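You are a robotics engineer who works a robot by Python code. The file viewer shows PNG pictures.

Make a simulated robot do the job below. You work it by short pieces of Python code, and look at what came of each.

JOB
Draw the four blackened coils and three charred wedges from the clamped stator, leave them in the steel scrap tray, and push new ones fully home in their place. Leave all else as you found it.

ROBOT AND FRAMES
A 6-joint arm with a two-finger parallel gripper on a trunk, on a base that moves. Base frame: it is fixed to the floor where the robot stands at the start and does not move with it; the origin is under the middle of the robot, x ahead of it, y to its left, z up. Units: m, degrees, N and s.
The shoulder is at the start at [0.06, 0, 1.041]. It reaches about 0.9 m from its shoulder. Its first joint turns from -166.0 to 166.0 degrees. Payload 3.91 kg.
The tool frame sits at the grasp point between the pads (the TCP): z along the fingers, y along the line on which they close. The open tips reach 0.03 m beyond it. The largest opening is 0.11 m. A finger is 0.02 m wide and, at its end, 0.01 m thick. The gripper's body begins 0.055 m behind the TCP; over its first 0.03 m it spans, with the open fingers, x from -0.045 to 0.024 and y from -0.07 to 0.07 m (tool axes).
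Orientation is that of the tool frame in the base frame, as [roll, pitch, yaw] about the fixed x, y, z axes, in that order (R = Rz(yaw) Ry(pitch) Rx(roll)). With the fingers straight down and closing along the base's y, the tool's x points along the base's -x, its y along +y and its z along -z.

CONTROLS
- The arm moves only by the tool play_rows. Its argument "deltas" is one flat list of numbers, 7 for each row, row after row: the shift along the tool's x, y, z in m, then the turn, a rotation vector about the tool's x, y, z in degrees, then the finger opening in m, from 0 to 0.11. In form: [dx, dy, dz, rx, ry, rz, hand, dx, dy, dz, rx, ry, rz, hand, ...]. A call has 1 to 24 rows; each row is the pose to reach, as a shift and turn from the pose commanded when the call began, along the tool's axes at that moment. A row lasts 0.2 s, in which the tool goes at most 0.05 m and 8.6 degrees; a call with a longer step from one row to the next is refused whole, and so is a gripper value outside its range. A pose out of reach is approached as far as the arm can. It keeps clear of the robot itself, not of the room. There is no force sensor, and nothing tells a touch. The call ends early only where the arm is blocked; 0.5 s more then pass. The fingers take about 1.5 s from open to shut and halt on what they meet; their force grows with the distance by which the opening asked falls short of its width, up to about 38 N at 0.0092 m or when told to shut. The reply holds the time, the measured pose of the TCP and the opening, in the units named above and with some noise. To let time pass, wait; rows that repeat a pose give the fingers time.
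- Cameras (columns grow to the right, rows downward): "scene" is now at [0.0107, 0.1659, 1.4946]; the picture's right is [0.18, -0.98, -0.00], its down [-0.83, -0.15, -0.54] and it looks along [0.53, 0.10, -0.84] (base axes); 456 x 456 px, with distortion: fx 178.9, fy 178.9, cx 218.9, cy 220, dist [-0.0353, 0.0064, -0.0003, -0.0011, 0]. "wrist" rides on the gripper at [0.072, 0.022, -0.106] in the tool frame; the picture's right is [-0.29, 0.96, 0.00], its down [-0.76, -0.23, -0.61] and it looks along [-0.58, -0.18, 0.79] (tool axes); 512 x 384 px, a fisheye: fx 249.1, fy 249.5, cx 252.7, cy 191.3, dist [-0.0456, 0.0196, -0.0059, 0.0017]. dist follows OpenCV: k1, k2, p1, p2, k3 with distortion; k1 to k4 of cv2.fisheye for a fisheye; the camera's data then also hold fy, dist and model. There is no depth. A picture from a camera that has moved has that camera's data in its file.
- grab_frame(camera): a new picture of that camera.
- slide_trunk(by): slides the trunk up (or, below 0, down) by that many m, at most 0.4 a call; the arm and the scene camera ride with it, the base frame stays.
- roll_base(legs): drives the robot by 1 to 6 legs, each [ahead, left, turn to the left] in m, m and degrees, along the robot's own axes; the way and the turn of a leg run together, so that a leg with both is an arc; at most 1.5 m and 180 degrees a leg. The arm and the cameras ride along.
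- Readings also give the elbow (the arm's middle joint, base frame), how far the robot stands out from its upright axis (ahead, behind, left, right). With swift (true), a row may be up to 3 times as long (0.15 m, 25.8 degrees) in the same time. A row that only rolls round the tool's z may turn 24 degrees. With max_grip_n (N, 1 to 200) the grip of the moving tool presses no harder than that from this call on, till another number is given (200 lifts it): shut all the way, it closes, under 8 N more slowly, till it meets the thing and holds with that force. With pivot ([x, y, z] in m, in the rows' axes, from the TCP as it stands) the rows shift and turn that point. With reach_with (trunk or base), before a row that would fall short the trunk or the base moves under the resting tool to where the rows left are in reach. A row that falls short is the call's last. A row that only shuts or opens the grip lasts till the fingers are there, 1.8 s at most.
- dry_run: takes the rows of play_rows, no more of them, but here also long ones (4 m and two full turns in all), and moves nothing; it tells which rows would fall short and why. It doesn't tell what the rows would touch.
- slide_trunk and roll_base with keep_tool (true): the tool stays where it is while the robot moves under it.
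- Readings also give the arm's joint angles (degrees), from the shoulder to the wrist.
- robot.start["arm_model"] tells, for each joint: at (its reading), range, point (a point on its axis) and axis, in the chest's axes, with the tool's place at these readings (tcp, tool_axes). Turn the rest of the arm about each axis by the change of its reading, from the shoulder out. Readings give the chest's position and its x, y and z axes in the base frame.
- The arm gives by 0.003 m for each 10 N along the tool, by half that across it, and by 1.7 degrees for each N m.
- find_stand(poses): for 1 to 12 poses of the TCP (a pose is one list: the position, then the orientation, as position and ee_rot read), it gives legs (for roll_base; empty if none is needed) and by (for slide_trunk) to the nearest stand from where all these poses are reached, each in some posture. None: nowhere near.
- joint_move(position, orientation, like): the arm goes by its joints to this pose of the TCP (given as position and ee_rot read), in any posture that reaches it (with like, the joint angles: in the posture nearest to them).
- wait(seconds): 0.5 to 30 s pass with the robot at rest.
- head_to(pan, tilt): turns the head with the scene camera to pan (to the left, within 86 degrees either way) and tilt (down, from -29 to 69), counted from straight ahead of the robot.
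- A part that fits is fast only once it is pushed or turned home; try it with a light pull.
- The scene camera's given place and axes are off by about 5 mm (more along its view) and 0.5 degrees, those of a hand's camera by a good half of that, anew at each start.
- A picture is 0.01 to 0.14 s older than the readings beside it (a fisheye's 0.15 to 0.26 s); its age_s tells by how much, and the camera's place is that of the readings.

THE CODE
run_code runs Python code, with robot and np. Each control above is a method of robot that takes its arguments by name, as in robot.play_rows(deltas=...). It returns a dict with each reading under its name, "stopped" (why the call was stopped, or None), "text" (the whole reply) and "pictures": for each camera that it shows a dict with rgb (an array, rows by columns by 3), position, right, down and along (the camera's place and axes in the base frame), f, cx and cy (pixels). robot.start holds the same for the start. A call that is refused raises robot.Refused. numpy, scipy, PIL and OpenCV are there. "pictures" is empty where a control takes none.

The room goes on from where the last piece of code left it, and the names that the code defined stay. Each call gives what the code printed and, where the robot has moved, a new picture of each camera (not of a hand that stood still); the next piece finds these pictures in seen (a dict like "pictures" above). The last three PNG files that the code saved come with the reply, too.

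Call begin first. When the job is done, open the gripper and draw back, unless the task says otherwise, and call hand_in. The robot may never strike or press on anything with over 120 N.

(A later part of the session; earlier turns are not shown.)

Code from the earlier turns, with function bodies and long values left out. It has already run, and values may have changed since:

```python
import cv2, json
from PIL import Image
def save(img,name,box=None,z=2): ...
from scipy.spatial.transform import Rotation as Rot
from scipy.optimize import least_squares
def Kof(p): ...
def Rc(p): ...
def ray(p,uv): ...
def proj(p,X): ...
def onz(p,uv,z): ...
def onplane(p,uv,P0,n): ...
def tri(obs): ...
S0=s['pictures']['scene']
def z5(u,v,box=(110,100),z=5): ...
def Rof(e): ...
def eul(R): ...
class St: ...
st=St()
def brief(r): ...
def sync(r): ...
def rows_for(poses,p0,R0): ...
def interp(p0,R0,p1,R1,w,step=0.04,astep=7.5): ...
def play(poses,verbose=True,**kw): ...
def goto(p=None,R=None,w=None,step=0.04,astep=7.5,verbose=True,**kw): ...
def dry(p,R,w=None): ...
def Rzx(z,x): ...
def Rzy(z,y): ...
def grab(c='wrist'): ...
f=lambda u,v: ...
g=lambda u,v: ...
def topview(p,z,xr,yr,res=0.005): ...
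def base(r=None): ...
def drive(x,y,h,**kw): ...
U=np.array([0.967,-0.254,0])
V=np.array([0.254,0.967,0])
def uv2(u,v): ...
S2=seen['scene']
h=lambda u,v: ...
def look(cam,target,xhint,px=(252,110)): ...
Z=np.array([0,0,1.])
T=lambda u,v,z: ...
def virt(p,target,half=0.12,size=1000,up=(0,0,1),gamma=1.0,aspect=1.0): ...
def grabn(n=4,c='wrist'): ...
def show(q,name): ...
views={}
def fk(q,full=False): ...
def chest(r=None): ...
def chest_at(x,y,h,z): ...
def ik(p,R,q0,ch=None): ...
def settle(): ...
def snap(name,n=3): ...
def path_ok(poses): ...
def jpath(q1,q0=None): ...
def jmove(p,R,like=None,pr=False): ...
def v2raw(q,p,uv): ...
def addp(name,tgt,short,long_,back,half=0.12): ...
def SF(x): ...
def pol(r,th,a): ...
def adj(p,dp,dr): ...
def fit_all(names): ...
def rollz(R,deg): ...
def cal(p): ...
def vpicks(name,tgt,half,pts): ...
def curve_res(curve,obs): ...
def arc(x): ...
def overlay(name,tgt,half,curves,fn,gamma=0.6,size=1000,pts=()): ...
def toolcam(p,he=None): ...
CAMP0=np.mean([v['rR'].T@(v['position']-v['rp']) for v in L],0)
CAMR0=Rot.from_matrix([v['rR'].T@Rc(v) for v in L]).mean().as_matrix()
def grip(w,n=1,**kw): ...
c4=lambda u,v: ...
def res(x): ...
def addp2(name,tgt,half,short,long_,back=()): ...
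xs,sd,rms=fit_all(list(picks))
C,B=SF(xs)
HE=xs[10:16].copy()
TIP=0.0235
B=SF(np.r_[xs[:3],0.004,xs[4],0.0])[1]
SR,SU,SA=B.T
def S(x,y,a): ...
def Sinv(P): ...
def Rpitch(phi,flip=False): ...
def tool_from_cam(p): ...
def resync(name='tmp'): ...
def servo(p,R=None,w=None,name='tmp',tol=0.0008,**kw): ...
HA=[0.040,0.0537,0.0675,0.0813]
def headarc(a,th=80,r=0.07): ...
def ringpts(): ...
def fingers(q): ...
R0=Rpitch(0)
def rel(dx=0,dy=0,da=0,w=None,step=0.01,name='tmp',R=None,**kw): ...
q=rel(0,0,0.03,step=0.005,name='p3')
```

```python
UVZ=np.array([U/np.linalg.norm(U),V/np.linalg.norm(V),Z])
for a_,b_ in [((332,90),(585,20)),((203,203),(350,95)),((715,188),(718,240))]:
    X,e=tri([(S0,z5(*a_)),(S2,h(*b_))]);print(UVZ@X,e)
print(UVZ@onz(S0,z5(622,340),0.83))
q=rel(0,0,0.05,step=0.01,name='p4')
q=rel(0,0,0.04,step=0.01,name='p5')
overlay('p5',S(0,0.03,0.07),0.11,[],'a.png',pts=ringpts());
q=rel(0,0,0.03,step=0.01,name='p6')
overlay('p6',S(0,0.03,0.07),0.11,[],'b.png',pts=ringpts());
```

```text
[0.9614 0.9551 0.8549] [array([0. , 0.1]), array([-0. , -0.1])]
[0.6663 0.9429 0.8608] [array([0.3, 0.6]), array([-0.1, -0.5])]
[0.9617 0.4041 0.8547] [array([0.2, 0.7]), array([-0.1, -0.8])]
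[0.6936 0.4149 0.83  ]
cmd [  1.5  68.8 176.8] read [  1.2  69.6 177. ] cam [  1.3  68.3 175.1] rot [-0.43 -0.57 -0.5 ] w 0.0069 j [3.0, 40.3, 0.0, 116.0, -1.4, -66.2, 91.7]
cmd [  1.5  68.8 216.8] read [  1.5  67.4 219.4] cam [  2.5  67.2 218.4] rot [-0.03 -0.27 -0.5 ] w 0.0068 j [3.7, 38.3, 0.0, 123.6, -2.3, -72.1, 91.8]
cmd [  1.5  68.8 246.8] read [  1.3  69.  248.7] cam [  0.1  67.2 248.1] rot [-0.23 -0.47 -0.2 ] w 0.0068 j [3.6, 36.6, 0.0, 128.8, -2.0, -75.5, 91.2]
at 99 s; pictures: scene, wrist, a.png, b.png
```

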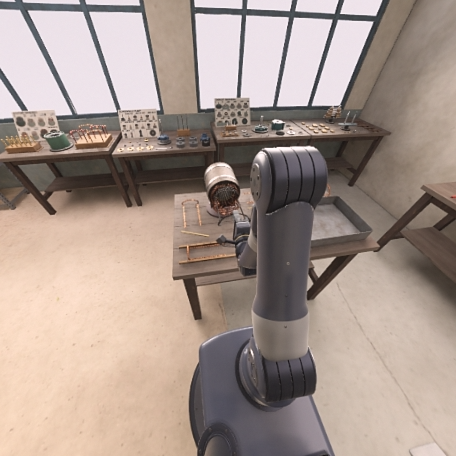

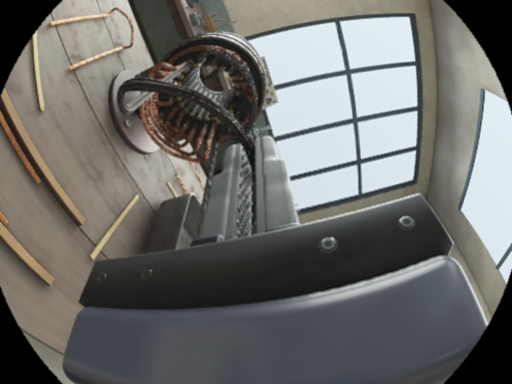

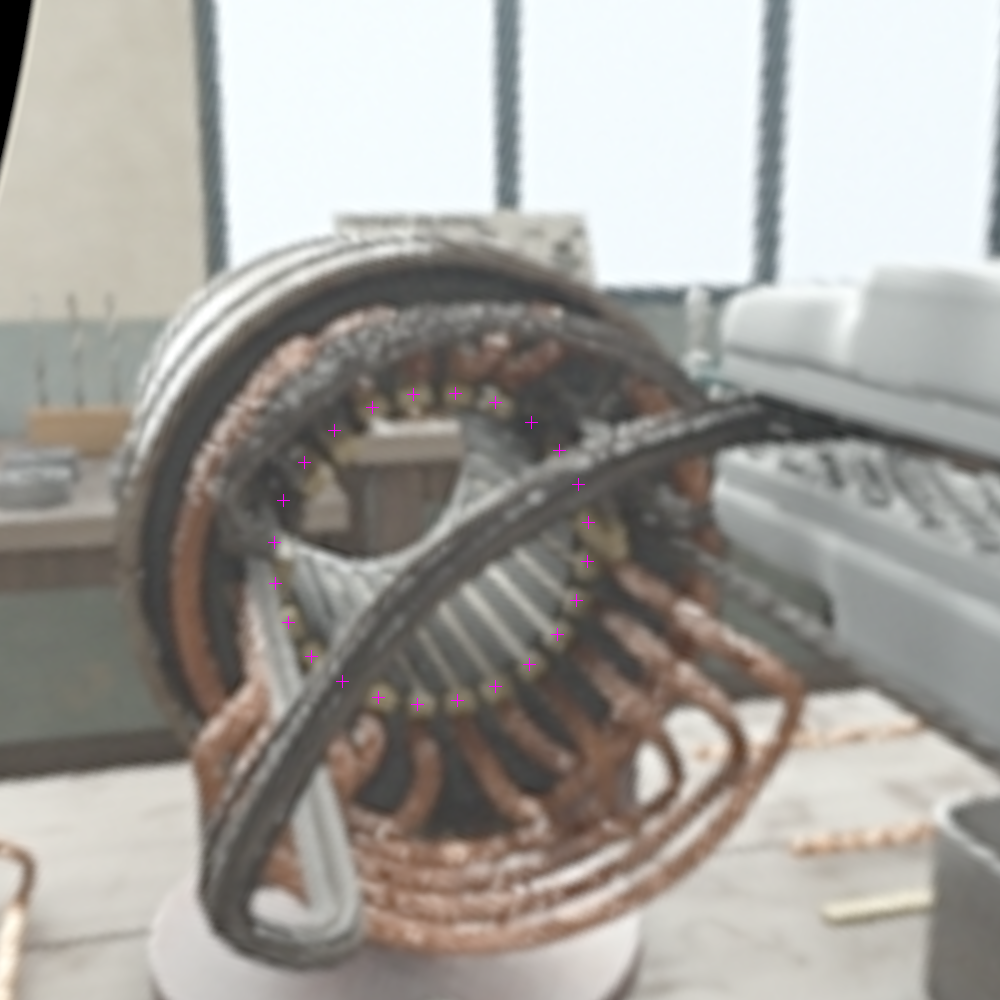

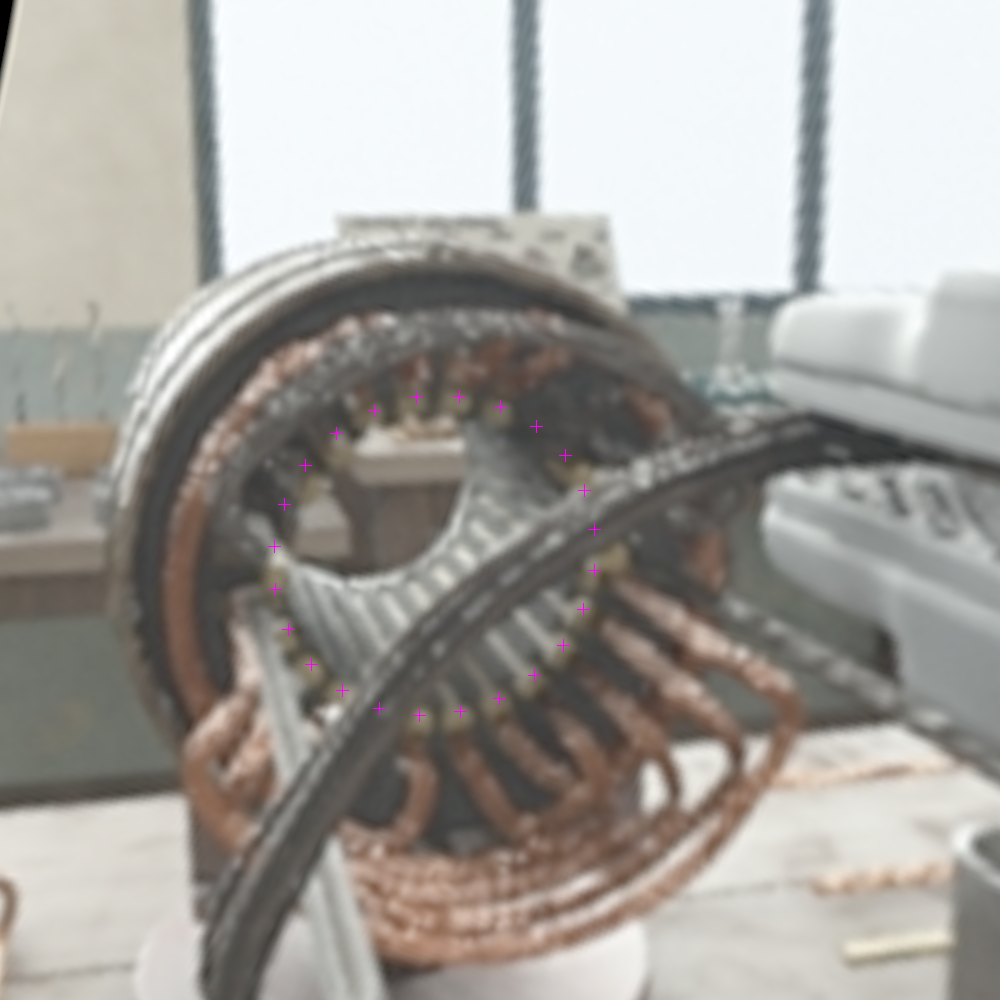

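```python
q=rel(0,0,0.05,step=0.01,name='p7')
q=rel(0,0,0.045,step=0.01,name='p8')
def crop(q,box,z=4,gamma=0.6):
    im=cv2.resize(q['rgb'][box[1]:box[3],box[0]:box[2]].astype(np.float32),None,fx=z,fy=z,interpolation=cv2.INTER_CUBIC)
    return (255*np.clip(im/255,0,1)**gamma).astype(np.uint8)
ims=[crop(views[k],(100,30,280,210),3.5) for k in('p5','p6','p7','p8')]
Image.fromarray(np.vstack([np.hstack(ims[:2]),np.hstack(ims[2:])])).save('a.png')
```

```text
cmd [  1.5  68.8 296.8] read [  1.5  69.2 299.4] cam [  0.3  65.8 298.7] rot [-0.13 -0.37 -0.1 ] w 0.0068 j [4.3, 35.9, 0.0, 137.6, -2.7, -83.6, 91.0]
cmd [  1.5  68.8 341.8] read [  1.   69.2 339.2] cam [  0.8  68.8 338.8] rot [-0.13 -0.37 -0.2 ] w 0.0062 j [5.1, 36.3, 0.0, 144.3, -3.5, -90.7, 90.7]
at 103 s; pictures: scene, wrist, a.png
```

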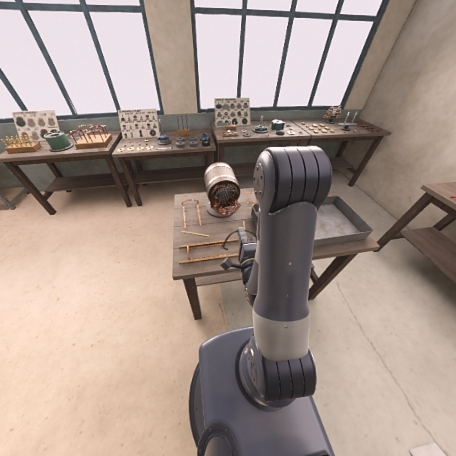

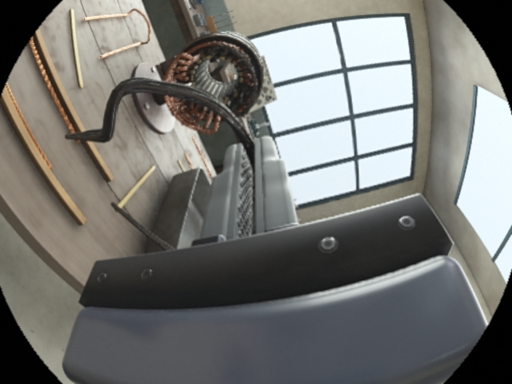

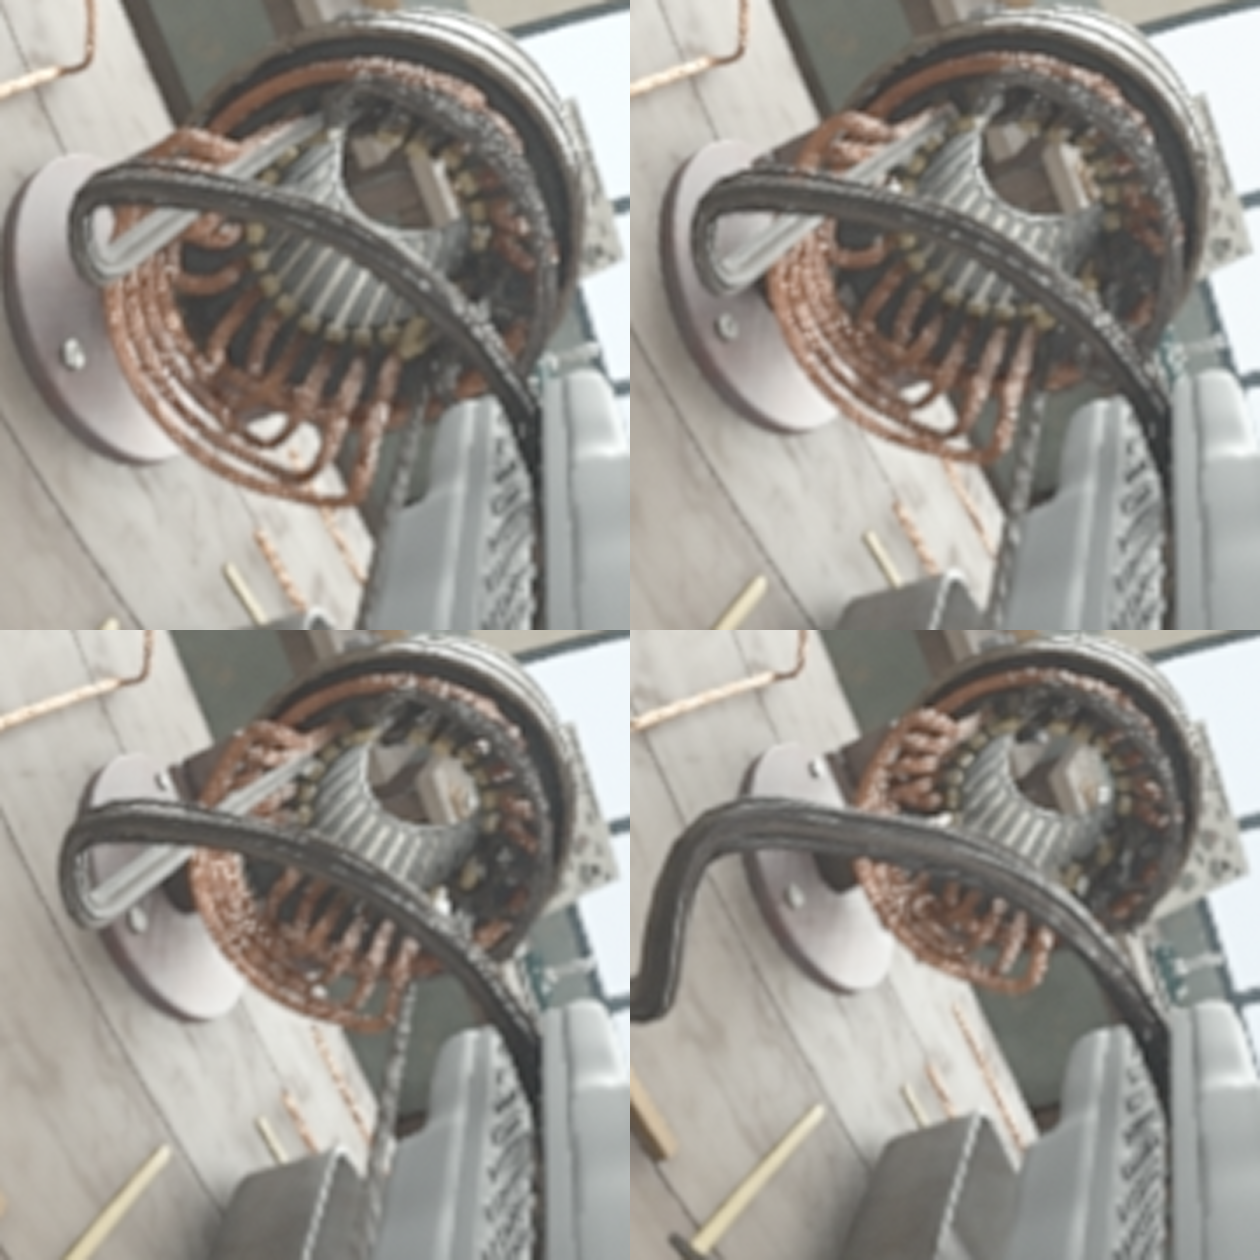

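```python
def coilmodel(th,L,rl=0.053,rh=0.068,bend=0.012):
    # coil frame: x right, y up (from stator axis), z out; head plane z=0
    pts=[]
    for z in np.linspace(-L,-bend,20): pts.append(pol(rl,-th,z))
    for t in np.linspace(0,1,6)[1:]: pts.append(pol(rl+(rh-rl)*t**1.5,-th,-bend*(1-t)**1.5))
    for t in np.linspace(-th,th,41)[1:-1]: pts.append(pol(rh,t,0))
    for t in np.linspace(1,0,6)[:-1]: pts.append(pol(rl+(rh-rl)*t**1.5,th,-bend*(1-t)**1.5))
    for z in np.linspace(-bend,-L,20): pts.append(pol(rl,th,z))
    return np.array(pts)
def Ryp(yaw,pit,flip=False):
    # yaw: direction from -U toward +V ; pit: down
    d=-U*np.cos(np.radians(yaw))+V*np.sin(np.radians(yaw));d/=np.linalg.norm(d);c,s_=np.cos(np.radians(pit)),np.sin(np.radians(pit))
    y=d*s_+Z*c
    return Rzy(d*c-Z*s_,-y if flip else y)
P=[(T(1.0,0.24,1.12),Ryp(0,0)),(T(0.88,0.60,1.09),Ryp(37,15)),(T(0.86,0.65,1.0),Ryp(37,25)),(T(0.88,0.63,0.88),Ryp(37,50))]
print(path_ok(P))
r=goto(*P[0],step=0.02)
r=goto(*P[1],step=0.02,astep=3);q=snap('c0')
```

```text
[  6.5   5.4   0.  137.7  -7.4 -53.3  95. ]
[ 37.3  33.9   0.   91.6   0.3 -20.2  90.2]
[ 40.6  46.8   0.   80.8 -13.4 -12.5 102.2]
fail [1.0074 0.3918 0.91  ] [ 40.   52.5   0.   79.7 -83.3  -1.8 172. ] 0.0129
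False
t=105.1 pos=[ 1.025  -0.022   1.1204] rot=[  90.1   -0.1 -105.3] w=0.0062 j=[5.8, 6.1, 0.0, 137.2, -5.8, -53.4, 94.1] stop=None err [-3.  -0.1  0.4]
t=109.6 pos=[1.0005 0.3603 1.0891] rot=[ 104.9   -0.2 -141.9] w=0.0062 j=[37.3, 34.5, 0.0, 90.9, 0.8, -20.3, 90.0] stop=None err [-2.9  3.6 -0.9]
at 110 s; pictures: scene, wrist
```

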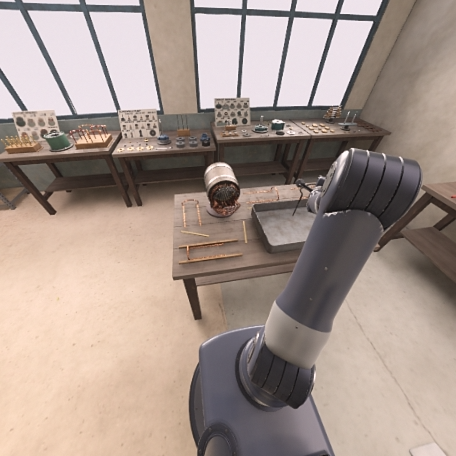

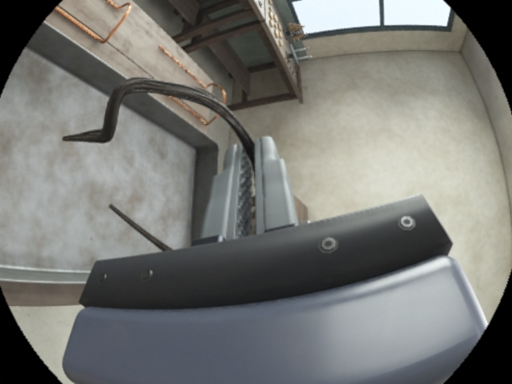

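```python
tc=toolcam(views['c0'],HE)
def coil_in_tool(x,th,L,rl=0.053,rh=0.068):
    # x: crown pos in tool (3), rotvec about tool axes (3)
    M=coilmodel(th,L,rl,rh)-[0,rh,0]
    R0_=np.diag([-1,1,-1.])
    return M@(Rot.from_rotvec(x[3:6]).as_matrix()@R0_).T+x[:3]
def res(x):
    M=coil_in_tool([0,0,0.018,x[0],x[1],0],82.5,x[2]);return np.r_[proj(tc,M[0])-[63,138],proj(tc,M[-1])-[110,207]]
o=least_squares(res,[0.6,0,0.2]);print(o.x,np.degrees(o.x[:2]),o.fun)
M=coil_in_tool([0,0,0.018,o.x[0],o.x[1],0],82.5,o.x[2]);im=crop(views['c0'],(0,0,512,384),2)
cv2.polylines(im,[np.round((proj(tc,M)+.5)*2-.5).astype(np.int32)],False,(0,255,0),1);Image.fromarray(im).save('a.png')
Wp=M@st.R.T+st.p;print(UVZ@Wp[0],UVZ@Wp[-1])
r=robot.slide_trunk(by=0.1,keep_tool=True);print(r['text']);sync(r)
```

```text
[0.9208 0.0054 0.2053] [52.7603  0.308 ] [ 0.5615 -0.6032 -0.7112  0.5787]
[0.8171 0.5803 0.8724] [0.88   0.6645 0.872 ]
t: 112.3
position: [1.0006, 0.3616, 1.0886]
ee_rot: [104.9, -0.2, -141.8]
width: 0.0062
joint angles: [37.4, 46.6, 0.0, 93.1, 0.2, -34.5, 90.5]
elbow: [1.2477, 0.0644, 1.4094]
trunk travel left (down, up): [-0.581, 0.009]
robot x, y, heading: [1.4578, -0.1408, 165.9]
stands out: [0.597, 0.296, 0.298, 0.404]
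chest position: [1.4545, -0.1521, 1.1412]
chest axes: [[-0.9697, 0.2442, -0.0008], [-0.2442, -0.9697, -0.0092], [-0.003, -0.0087, 1.0]]
head pan, tilt: [-10.1, 44.9]
at 112 s; pictures: scene, wrist, a.png
```

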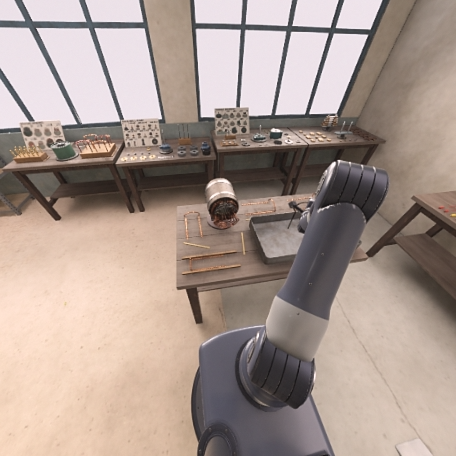

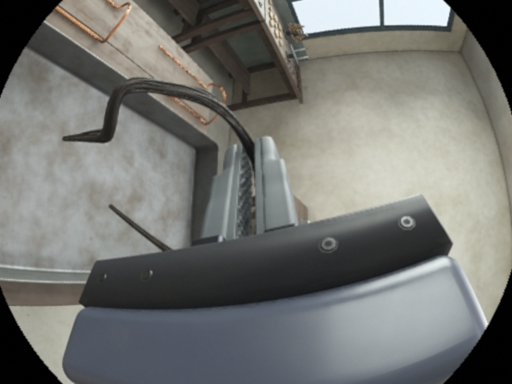

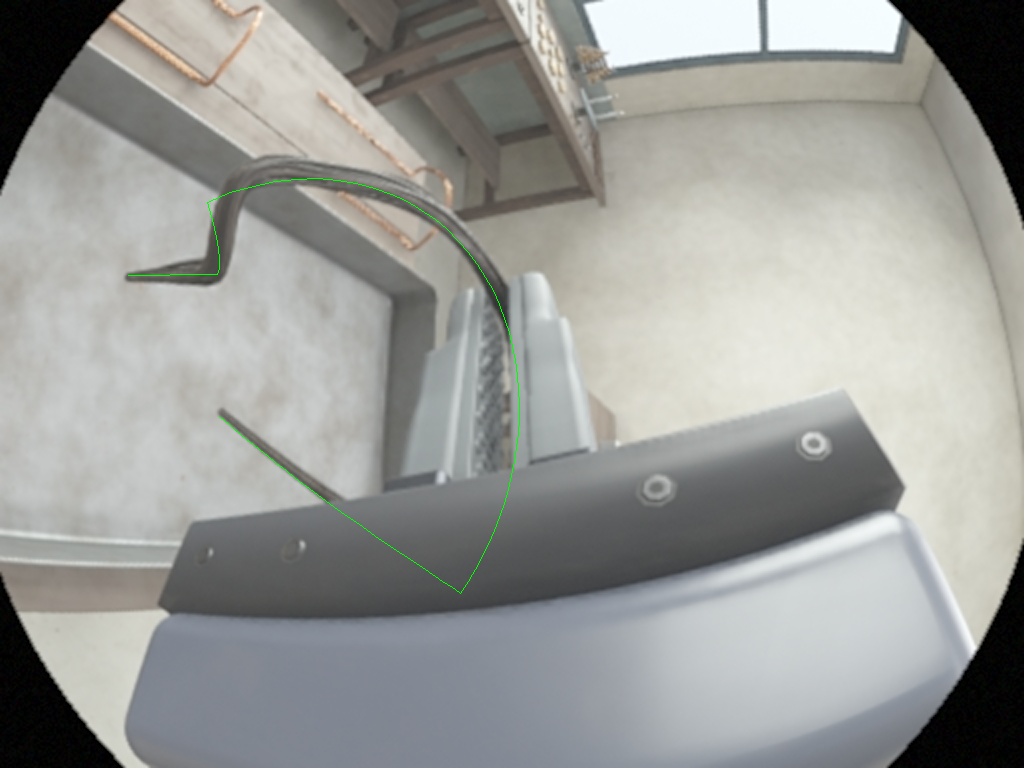

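```python
def laydown_poses(tipuv,yaw,L,hh,a0,p0,a1=4,p1=48,zf=0.795,n=8):
    d=-U*np.cos(np.radians(yaw))+V*np.sin(np.radians(yaw));tip=T(tipuv[0],tipuv[1],zf);out=[]
    for t in np.linspace(0,1,n):
        a=np.radians(a0+(a1-a0)*t);R=Ryp(yaw,p0+(p1-p0)*t)
        crown=tip-d*(L*np.cos(a)-hh*np.sin(a))+Z*(L*np.sin(a)+hh*np.cos(a))
        out.append((crown-R[:,2]*0.018,R))
    return out
LP=laydown_poses((0.735,0.77),37,0.205,0.061,56,3)
pre=(LP[0][0]+Z*0.04,LP[0][1])
ok=path_ok([pre]+LP)
if ok:
    goto(*pre,step=0.02,astep=3)
    goto(*LP[0],step=0.01);snap('c1')
    for P_ in LP[1:]:
        goto(*P_,step=0.012,astep=3,verbose=False)
        if not st.ok: break
    q=snap('c2');print(brief(st.last))
```

```text
[ 42.2  70.3   0.   61.2  -7.4 -38.4  96. ]
[ 42.1  75.2   0.   59.1  -7.  -41.1  95.4]
[ 42.4  70.9   0.   66.2  -7.8 -37.6  95.9]
[ 42.5  67.7   0.   71.5  -8.9 -33.3  96.5]
[ 42.7  65.4   0.   75.3 -10.3 -28.4  97.5]
[ 42.8  64.1   0.   77.6 -12.2 -23.1  99.1]
[ 42.8  63.8   0.   78.6 -15.3 -17.4 101.9]
[ 42.8  64.4   0.   78.2 -21.7 -11.4 108.1]
[ 42.7  65.9   0.   76.4 -44.   -5.4 130.3]
min |j5| 5.4
t=114.5 pos=[0.9594 0.4903 1.0382] rot=[  93.3    0.  -142. ] w=0.0062 j=[42.2, 69.9, 0.0, 62.3, -7.0, -38.8, 95.7] stop=None err [ 2.3 -3.2 -1.8]
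t=115.5 pos=[0.9578 0.4913 1.0017] rot=[  93.    0. -142.] w=0.0062 j=[42.1, 74.7, 0.0, 59.9, -6.4, -41.4, 95.0] stop=None err [ 0.7 -2.2  1.7]
t=123.6 pos=[1.0389 0.3891 0.8848] rot=[ 137.9    0.4 -142. ] w=0.0065 j=[42.4, 65.6, 0.0, 77.1, -34.3, -5.4, 120.8] stop=None
at 124 s; pictures: scene, wrist
```

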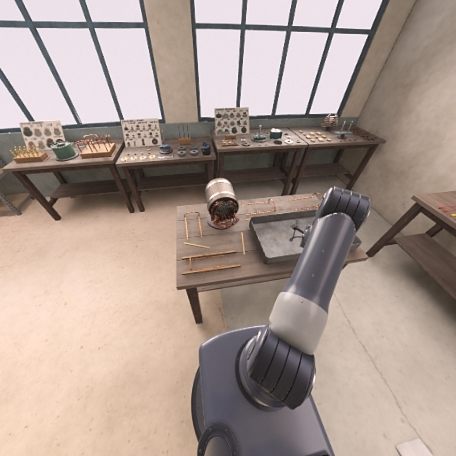

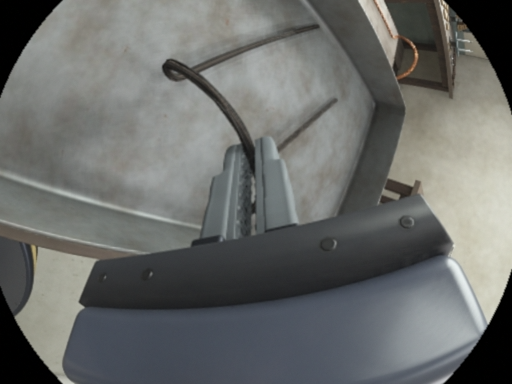

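```python
def release_tray():
    goto(st.p-Z*0.006,verbose=False);grip(0.03,2)
    goto(st.p-st.R[:,2]*0.04,step=0.015,verbose=False)
    goto(st.p+Z*0.12,Ryp(37,25),step=0.03)
release_tray();q=snap('c3')
```

```text
width 0.0303
t=128.8 pos=[1.054  0.3744 1.0318] rot=[ 115.3   -0.1 -141.9] w=0.0303 j=[43.9, 48.9, 0.0, 94.5, -12.2, -28.3, 98.6] stop=None err [-0.4  4.1  4.5]
at 129 s; pictures: scene, wrist
```

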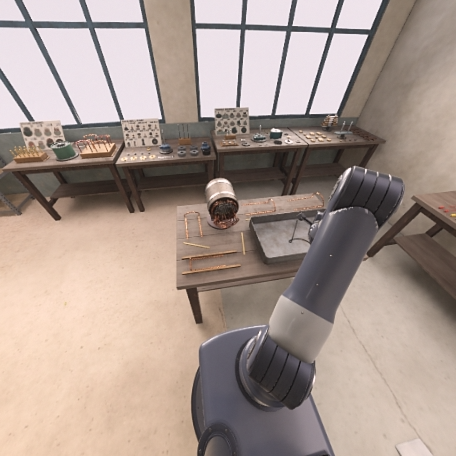

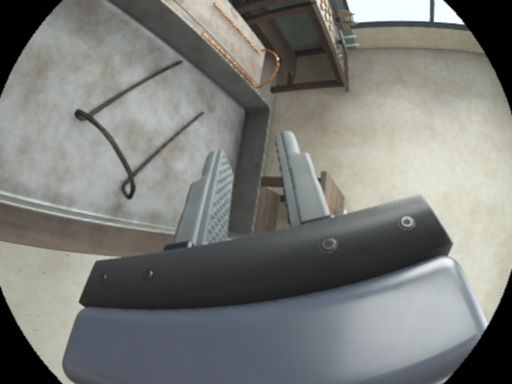

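```python
def back_to_stator():
    goto(T(0.98,0.45,1.08),Ryp(20,5),verbose=False)
    goto(T(0.93,0.24,1.04),R0,verbose=False)
back_to_stator()
RHD=0.0672
q=servo(S(0.0,RHD,HA[2]+TIP+0.012),R0,0.03,'p0')
q=rel(0,0,-0.0195,name='p1')
overlay('p1',S(0,0.05,0.06),0.06,[headarc(HA[2],65,RHD),headarc(HA[1],50,RHD)]+fingers(q),'a.png',pts=ringpts());
```

```text
servo: first err [ 2.2 -2.2 -0.3] 0.55 now S [  1.   67.5 104. ] cam [  0.3  67.2 102. ] j [3.0, 61.5, 0.0, 98.4, -2.2, -70.2, 91.2] w 0.0303
cmd [ 0.  67.2 83.5] read [ 1.2 66.4 83.2] cam [-0.6 65.  81.3] rot [-0.03  0.23  0.  ] w 0.0303 j [2.9, 62.5, 0.0, 94.3, -2.0, -67.1, 91.3]
at 137 s; pictures: scene, wrist, a.png
```

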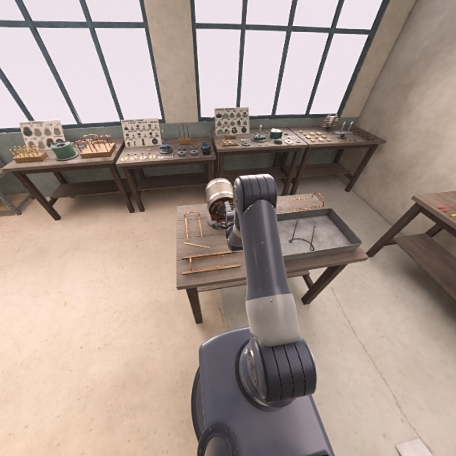

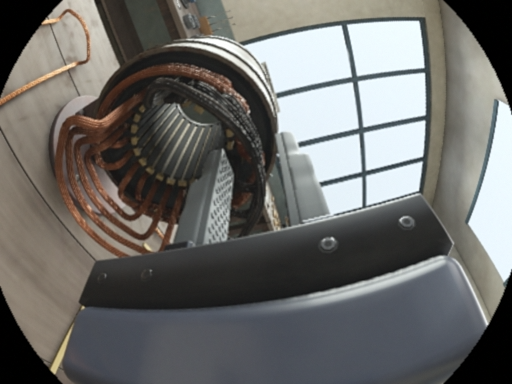

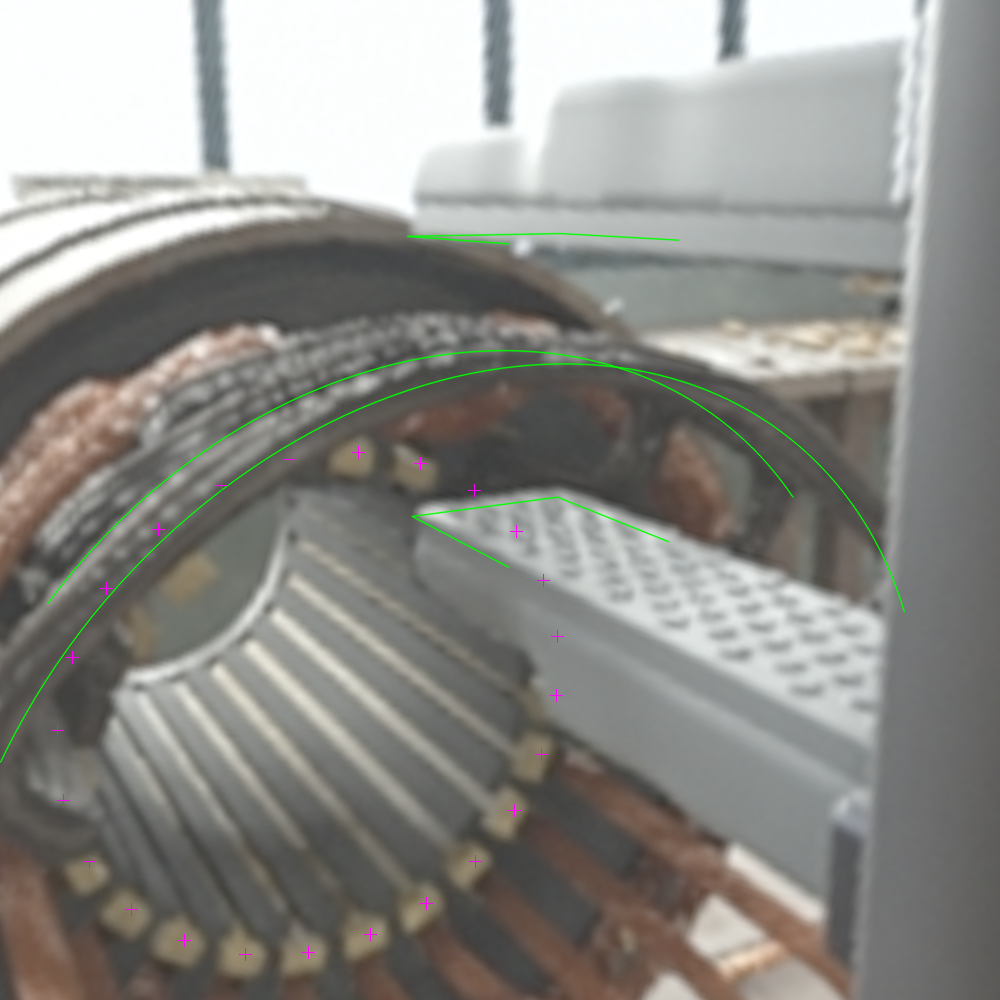

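```python
grip(0.0,2)
q=rel(0,0,0.035,step=0.005,name='p3')
grip(0.025,1);q=rel(0,0,-0.008);grip(0.0,2);q=rel(name='p3')
overlay('p3',S(0,0.03,0.07),0.09,[headarc(HA[2]+0.035,65,RHD),headarc(HA[1],50,RHD)]+fingers(q),'b.png',pts=ringpts());
```

```text
width 0.0054
cmd [  0.   67.2 118.5] read [  2.9  66.4 118.5] cam [  2.2  66.4 119.3] rot [ 0.37  0.23 -0.2 ] w 0.0051 j [3.2, 61.1, 0.0, 101.3, -2.3, -73.0, 91.3]
width 0.0252
cmd [  0.   67.2 110.5] read [  1.6  66.3 112.4] cam [  3.   65.6 112.2] rot [ 0.27  0.23 -0.1 ] w 0.0252 j [3.3, 61.3, 0.0, 99.9, -2.4, -71.8, 91.3]
width 0.0056
cmd [  0.   67.2 110.5] read [  3.1  67.1 111.6] cam [  3.5  65.4 111.9] rot [ 0.37  0.13 -0.2 ] w 0.0056 j [3.3, 61.4, 0.0, 99.8, -2.3, -71.8, 91.5]
at 144 s; pictures: scene, wrist, b.png
```

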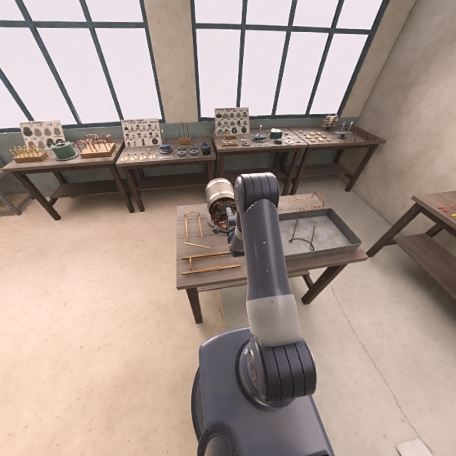

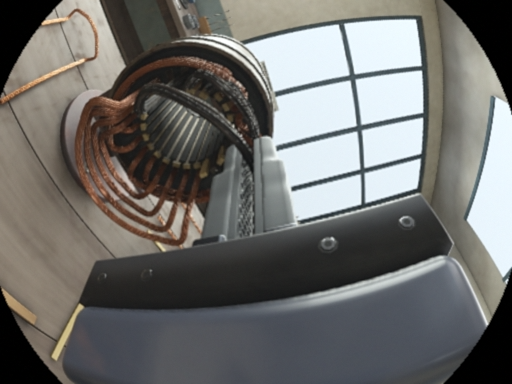

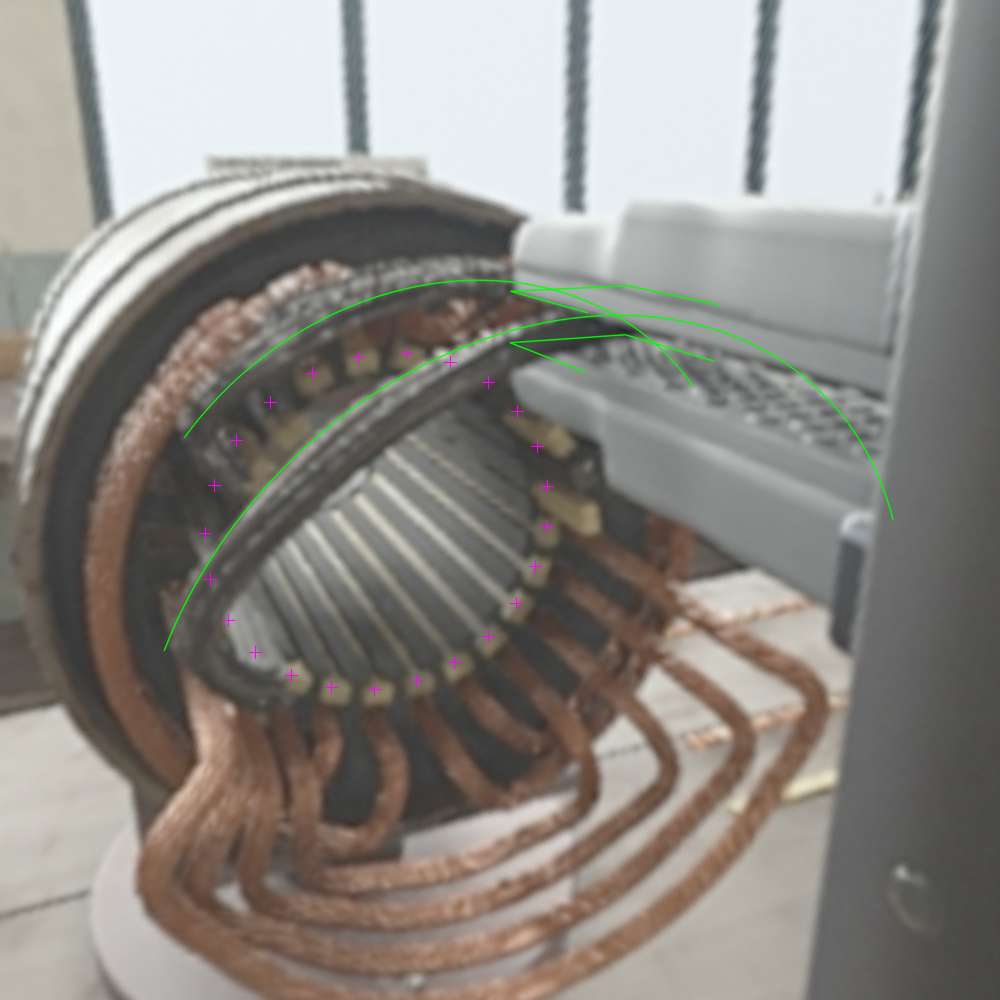

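```python
q=rel(0,0,0.07,step=0.01,name='p5')
q=rel(0,0,0.03,step=0.01,name='p6')
q=rel(0,0,0.04,step=0.01,name='p7')
ims=[crop(views[k],(100,30,280,210),3.5) for k in('p3','p5','p6','p7')]
Image.fromarray(np.vstack([np.hstack(ims[:2]),np.hstack(ims[2:])])).save('a.png')
```

```text
cmd [  0.   67.2 180.5] read [  2.7  64.6 178.8] cam [  1.   64.7 179.3] rot [ 0.37  0.03 -0.1 ] w 0.0056 j [3.5, 59.9, 0.0, 112.1, -2.4, -82.6, 91.0]
cmd [  0.   67.2 210.5] read [  1.9  66.  209.5] cam [  1.7  65.9 208.9] rot [-0.03  0.23  0.1 ] w 0.0056 j [3.9, 59.6, 0.0, 117.2, -2.9, -87.2, 90.7]
cmd [  0.   67.2 250.5] read [  1.1  64.5 251.8] cam [  1.   64.6 250.5] rot [0.27 0.03 0.2 ] w 0.0056 j [3.9, 60.9, 0.0, 123.8, -2.7, -95.1, 90.3]
at 149 s; pictures: scene, wrist, a.png
```

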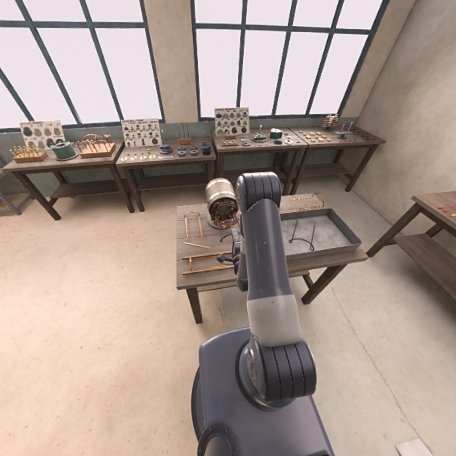

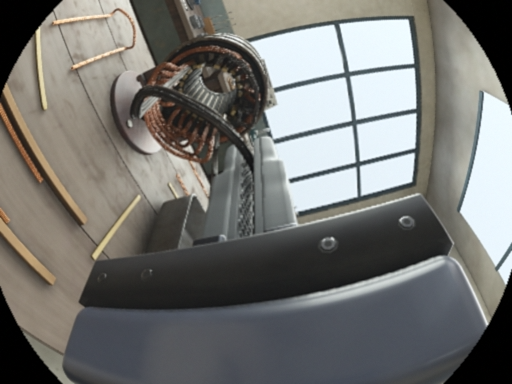

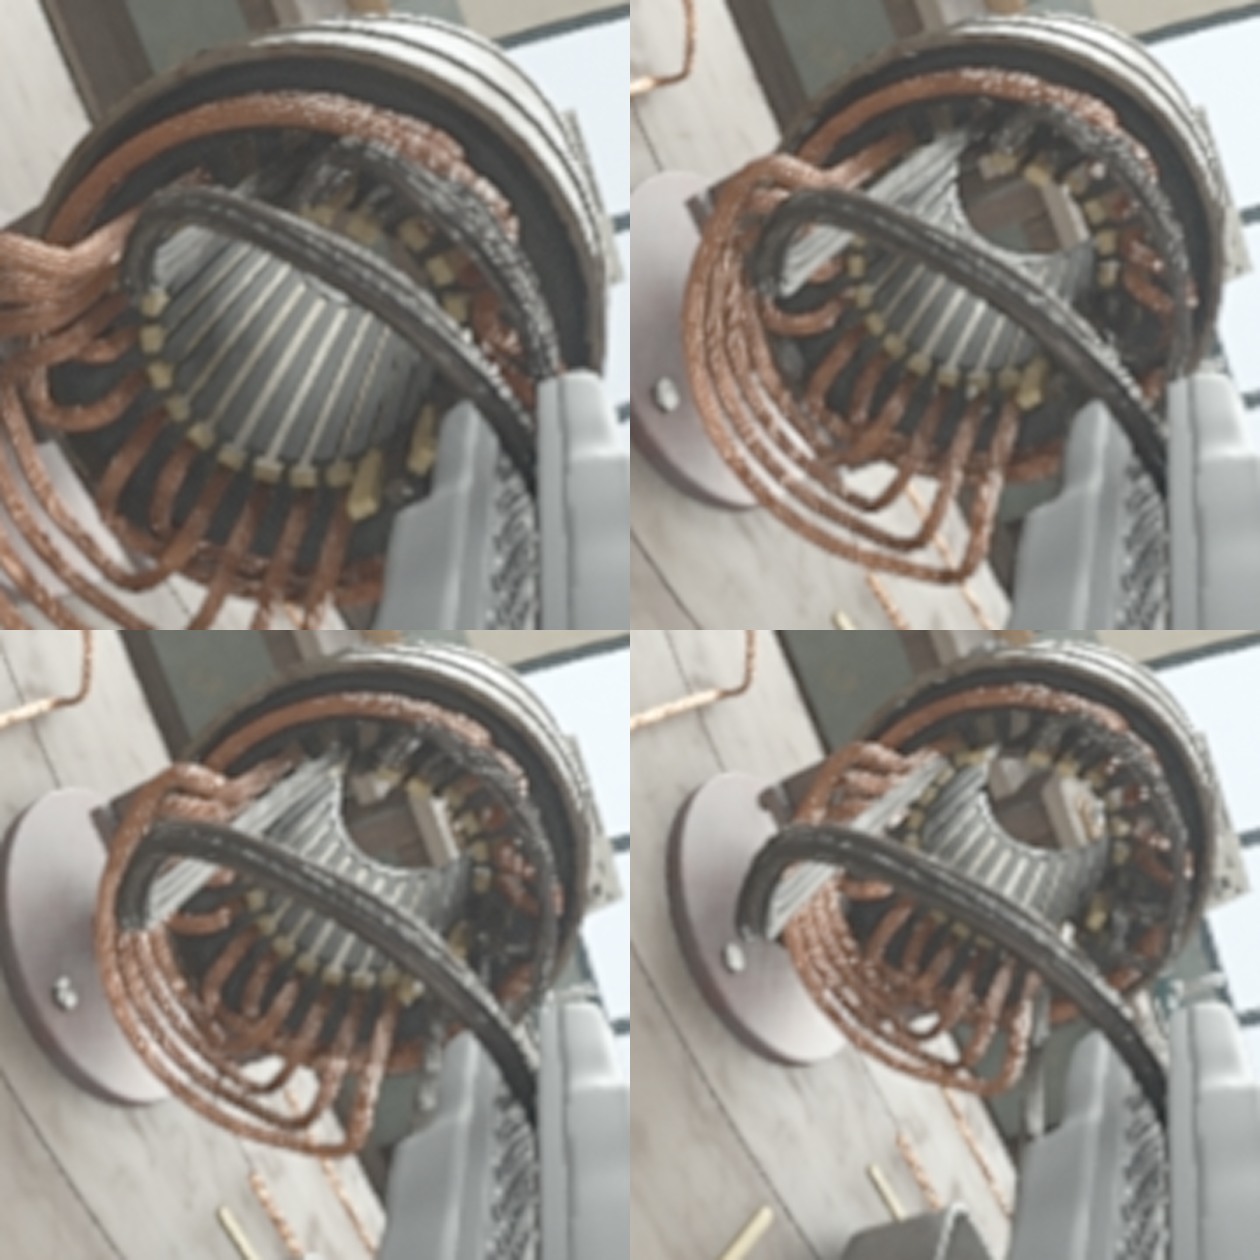

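```python
q=rel(0,0.005,0.055,step=0.008,name='p8')
r=goto(T(0.99,0.24,1.13),Ryp(0,0),step=0.015)
r=goto(T(0.88,0.58,1.10),Ryp(35,5),step=0.02,astep=3);q=snap('c0')
ims=[crop(views[k],(30,30,330,270),2.2) for k in('p8','c0')]
Image.fromarray(np.hstack(ims)).save('a.png')
```

```text
cmd [  0.   72.2 305.5] read [  2.1  70.4 304.3] cam [  1.1  70.5 303.6] rot [0.07 0.23 0.1 ] w 0.0056 j [5.0, 62.9, 0.0, 132.5, -4.1, -105.7, 89.4]
t=154.2 pos=[ 1.0194 -0.019   1.1275] rot=[  89.7    0.  -104.6] w=0.0056 j=[7.0, 33.0, 0.0, 138.8, -6.5, -82.1, 91.4] stop=None err [ 1.1  0.4 -2.5]
t=158.9 pos=[0.9969 0.3397 1.098 ] rot=[  94.7   -0.2 -139.7] w=0.0056 j=[36.2, 48.2, 0.0, 97.3, -1.0, -50.5, 91.2] stop=None err [-1.4  2.4 -2. ]
at 159 s; pictures: scene, wrist, a.png
```

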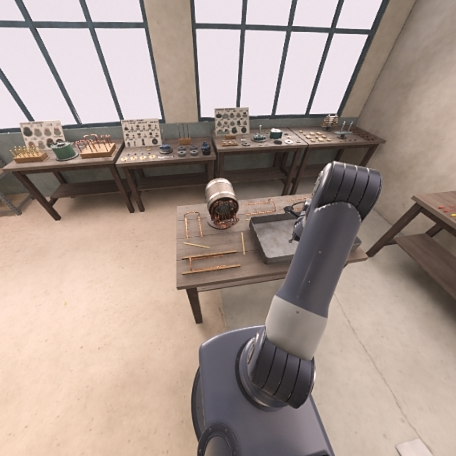

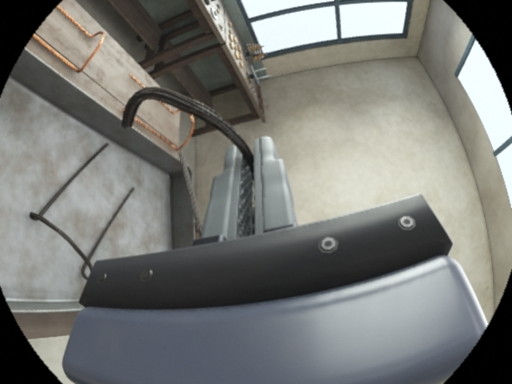

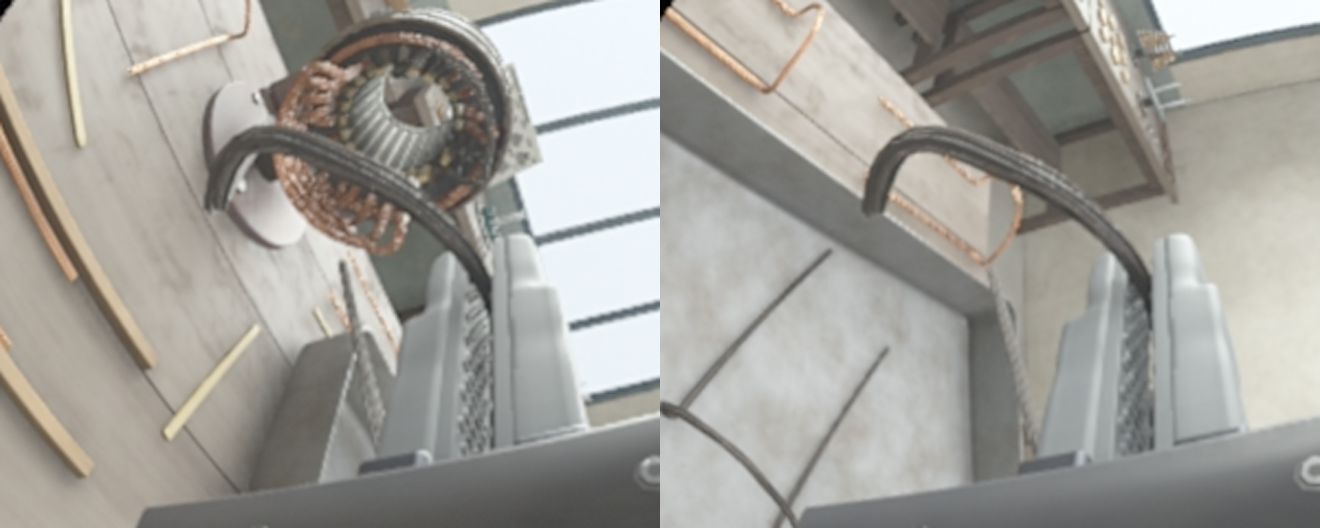

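```python
def fit_droop(tip_far,th,L,zc):
    def res(x):
        M=coil_in_tool([0,0,zc,x[0],x[1],0],th,L);return proj(tc,M[-1])-tip_far
    o=least_squares(res,[0.3,0]);return np.degrees(o.x)
dr=fit_droop([180,151],67.5,0.191,0.01);print(dr)
def lay(tipuv,yaw,L,hh,droop,p0=10,p1=45,zc=0.01):
    LP=laydown_poses(tipuv,yaw,L,hh,droop+p0,p0,p1=p1,n=6)
    LP=[(p+R[:,2]*(0.018-zc),R) for p,R in LP]
    pre=(LP[0][0]+Z*0.10,LP[0][1])
    if not path_ok([pre]+LP): return False
    goto(*pre,step=0.02,astep=3)
    goto(*LP[0],step=0.015);snap('c1')
    for P_ in LP[1:]:
        goto(*P_,step=0.012,astep=3,verbose=False)
        if not st.ok: return False
    snap('c2');print(brief(st.last));return True
lay((0.725,0.58),28,0.191,0.048,dr[0])
```

```text
[20.6853  0.9399]
[ 29.4  53.6   0.   99.8  -1.1 -53.1  91. ]
[ 29.2  69.3   0.   93.8  -0.8 -62.9  90.7]
[ 29.3  67.2   0.   96.   -1.  -55.9  90.8]
[ 29.3  65.5   0.   97.1  -1.1 -48.4  90.9]
[ 29.3  64.4   0.   97.1  -1.3 -40.3  91. ]
[ 29.3  63.9   0.   96.2  -1.6 -31.8  91.3]
[ 29.3  64.    0.   94.2  -2.1 -22.9  91.8]
min |j5| 22.9
t=160.9 pos=[0.959  0.2767 1.032 ] rot=[  99.9   -0.2 -132.6] w=0.0056 j=[29.8, 54.1, 0.0, 99.5, -1.8, -53.5, 91.5] stop=None err [ 0.7  1.5 -3.5]
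t=162.6 pos=[0.9579 0.279  0.9347] rot=[  99.8   -0.2 -132.6] w=0.0056 j=[29.8, 69.4, 0.0, 93.3, -1.5, -62.7, 91.2] stop=None err [-0.4  3.8 -0.8]
t=168.6 pos=[0.9897 0.2482 0.8624] rot=[ 134.8   -0.1 -132.6] w=0.0056 j=[29.7, 64.1, 0.0, 93.7, -3.4, -22.8, 92.7] stop=None
at 169 s; pictures: scene, wrist
```

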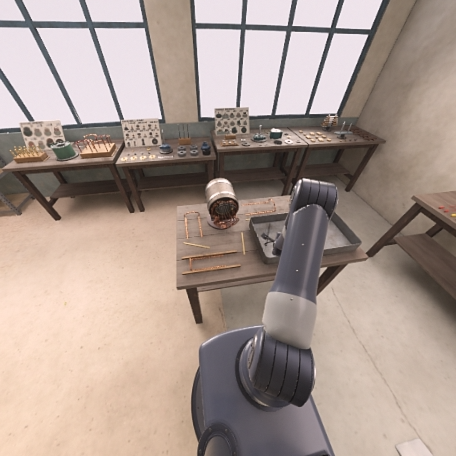

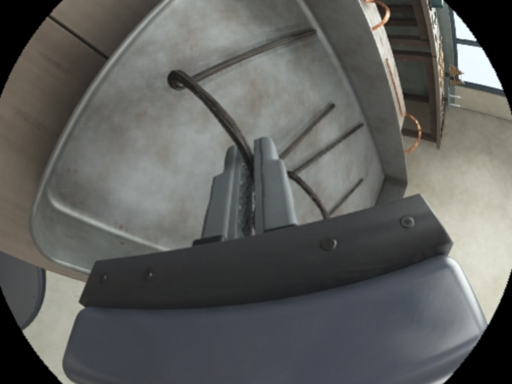

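```python
def release_tray(yaw):
    goto(st.p-Z*0.005,verbose=False);grip(0.025,2)
    goto(st.p-st.R[:,2]*0.035+Z*0.005,step=0.015,verbose=False)
    goto(st.p+Z*0.14,Ryp(yaw,25),step=0.03)
release_tray(28);q=snap('c3');show(q,'b.png')
back_to_stator()
q=servo(S(0.0,RHD,HA[1]+TIP+0.012),R0,0.026,'p0')
q=rel(0,0,-0.0195,name='p1')
overlay('p1',S(0,0.05,0.05),0.06,[headarc(HA[1],50,RHD),headarc(HA[0],35,RHD)]+fingers(q),'a.png',pts=ringpts());
```

```text
width 0.0254
t=172.5 pos=[1.0091 0.2289 1.0262] rot=[ 114.5    0.  -132.7] w=0.0254 j=[29.7, 43.5, 0.0, 111.0, -1.9, -39.7, 91.4] stop=None err [-0.2  0.7 -1.8]
servo: first err [-1.6  4.  -0.6] 0.31 now S [-0.9 68.2 88.1] cam [-1.2 66.5 87.7] j [2.6, 62.2, 0.0, 95.5, -1.5, -68.2, 91.2] w 0.0254
cmd [ 0.  67.2 69.7] read [-1.5 67.  69.6] cam [-1.8 67.5 69.2] rot [ 0.17  0.03 -0.1 ] w 0.0254 j [2.6, 63.1, 0.0, 91.8, -1.5, -65.4, 91.3]
at 180 s; pictures: scene, wrist, b.png, a.png
```

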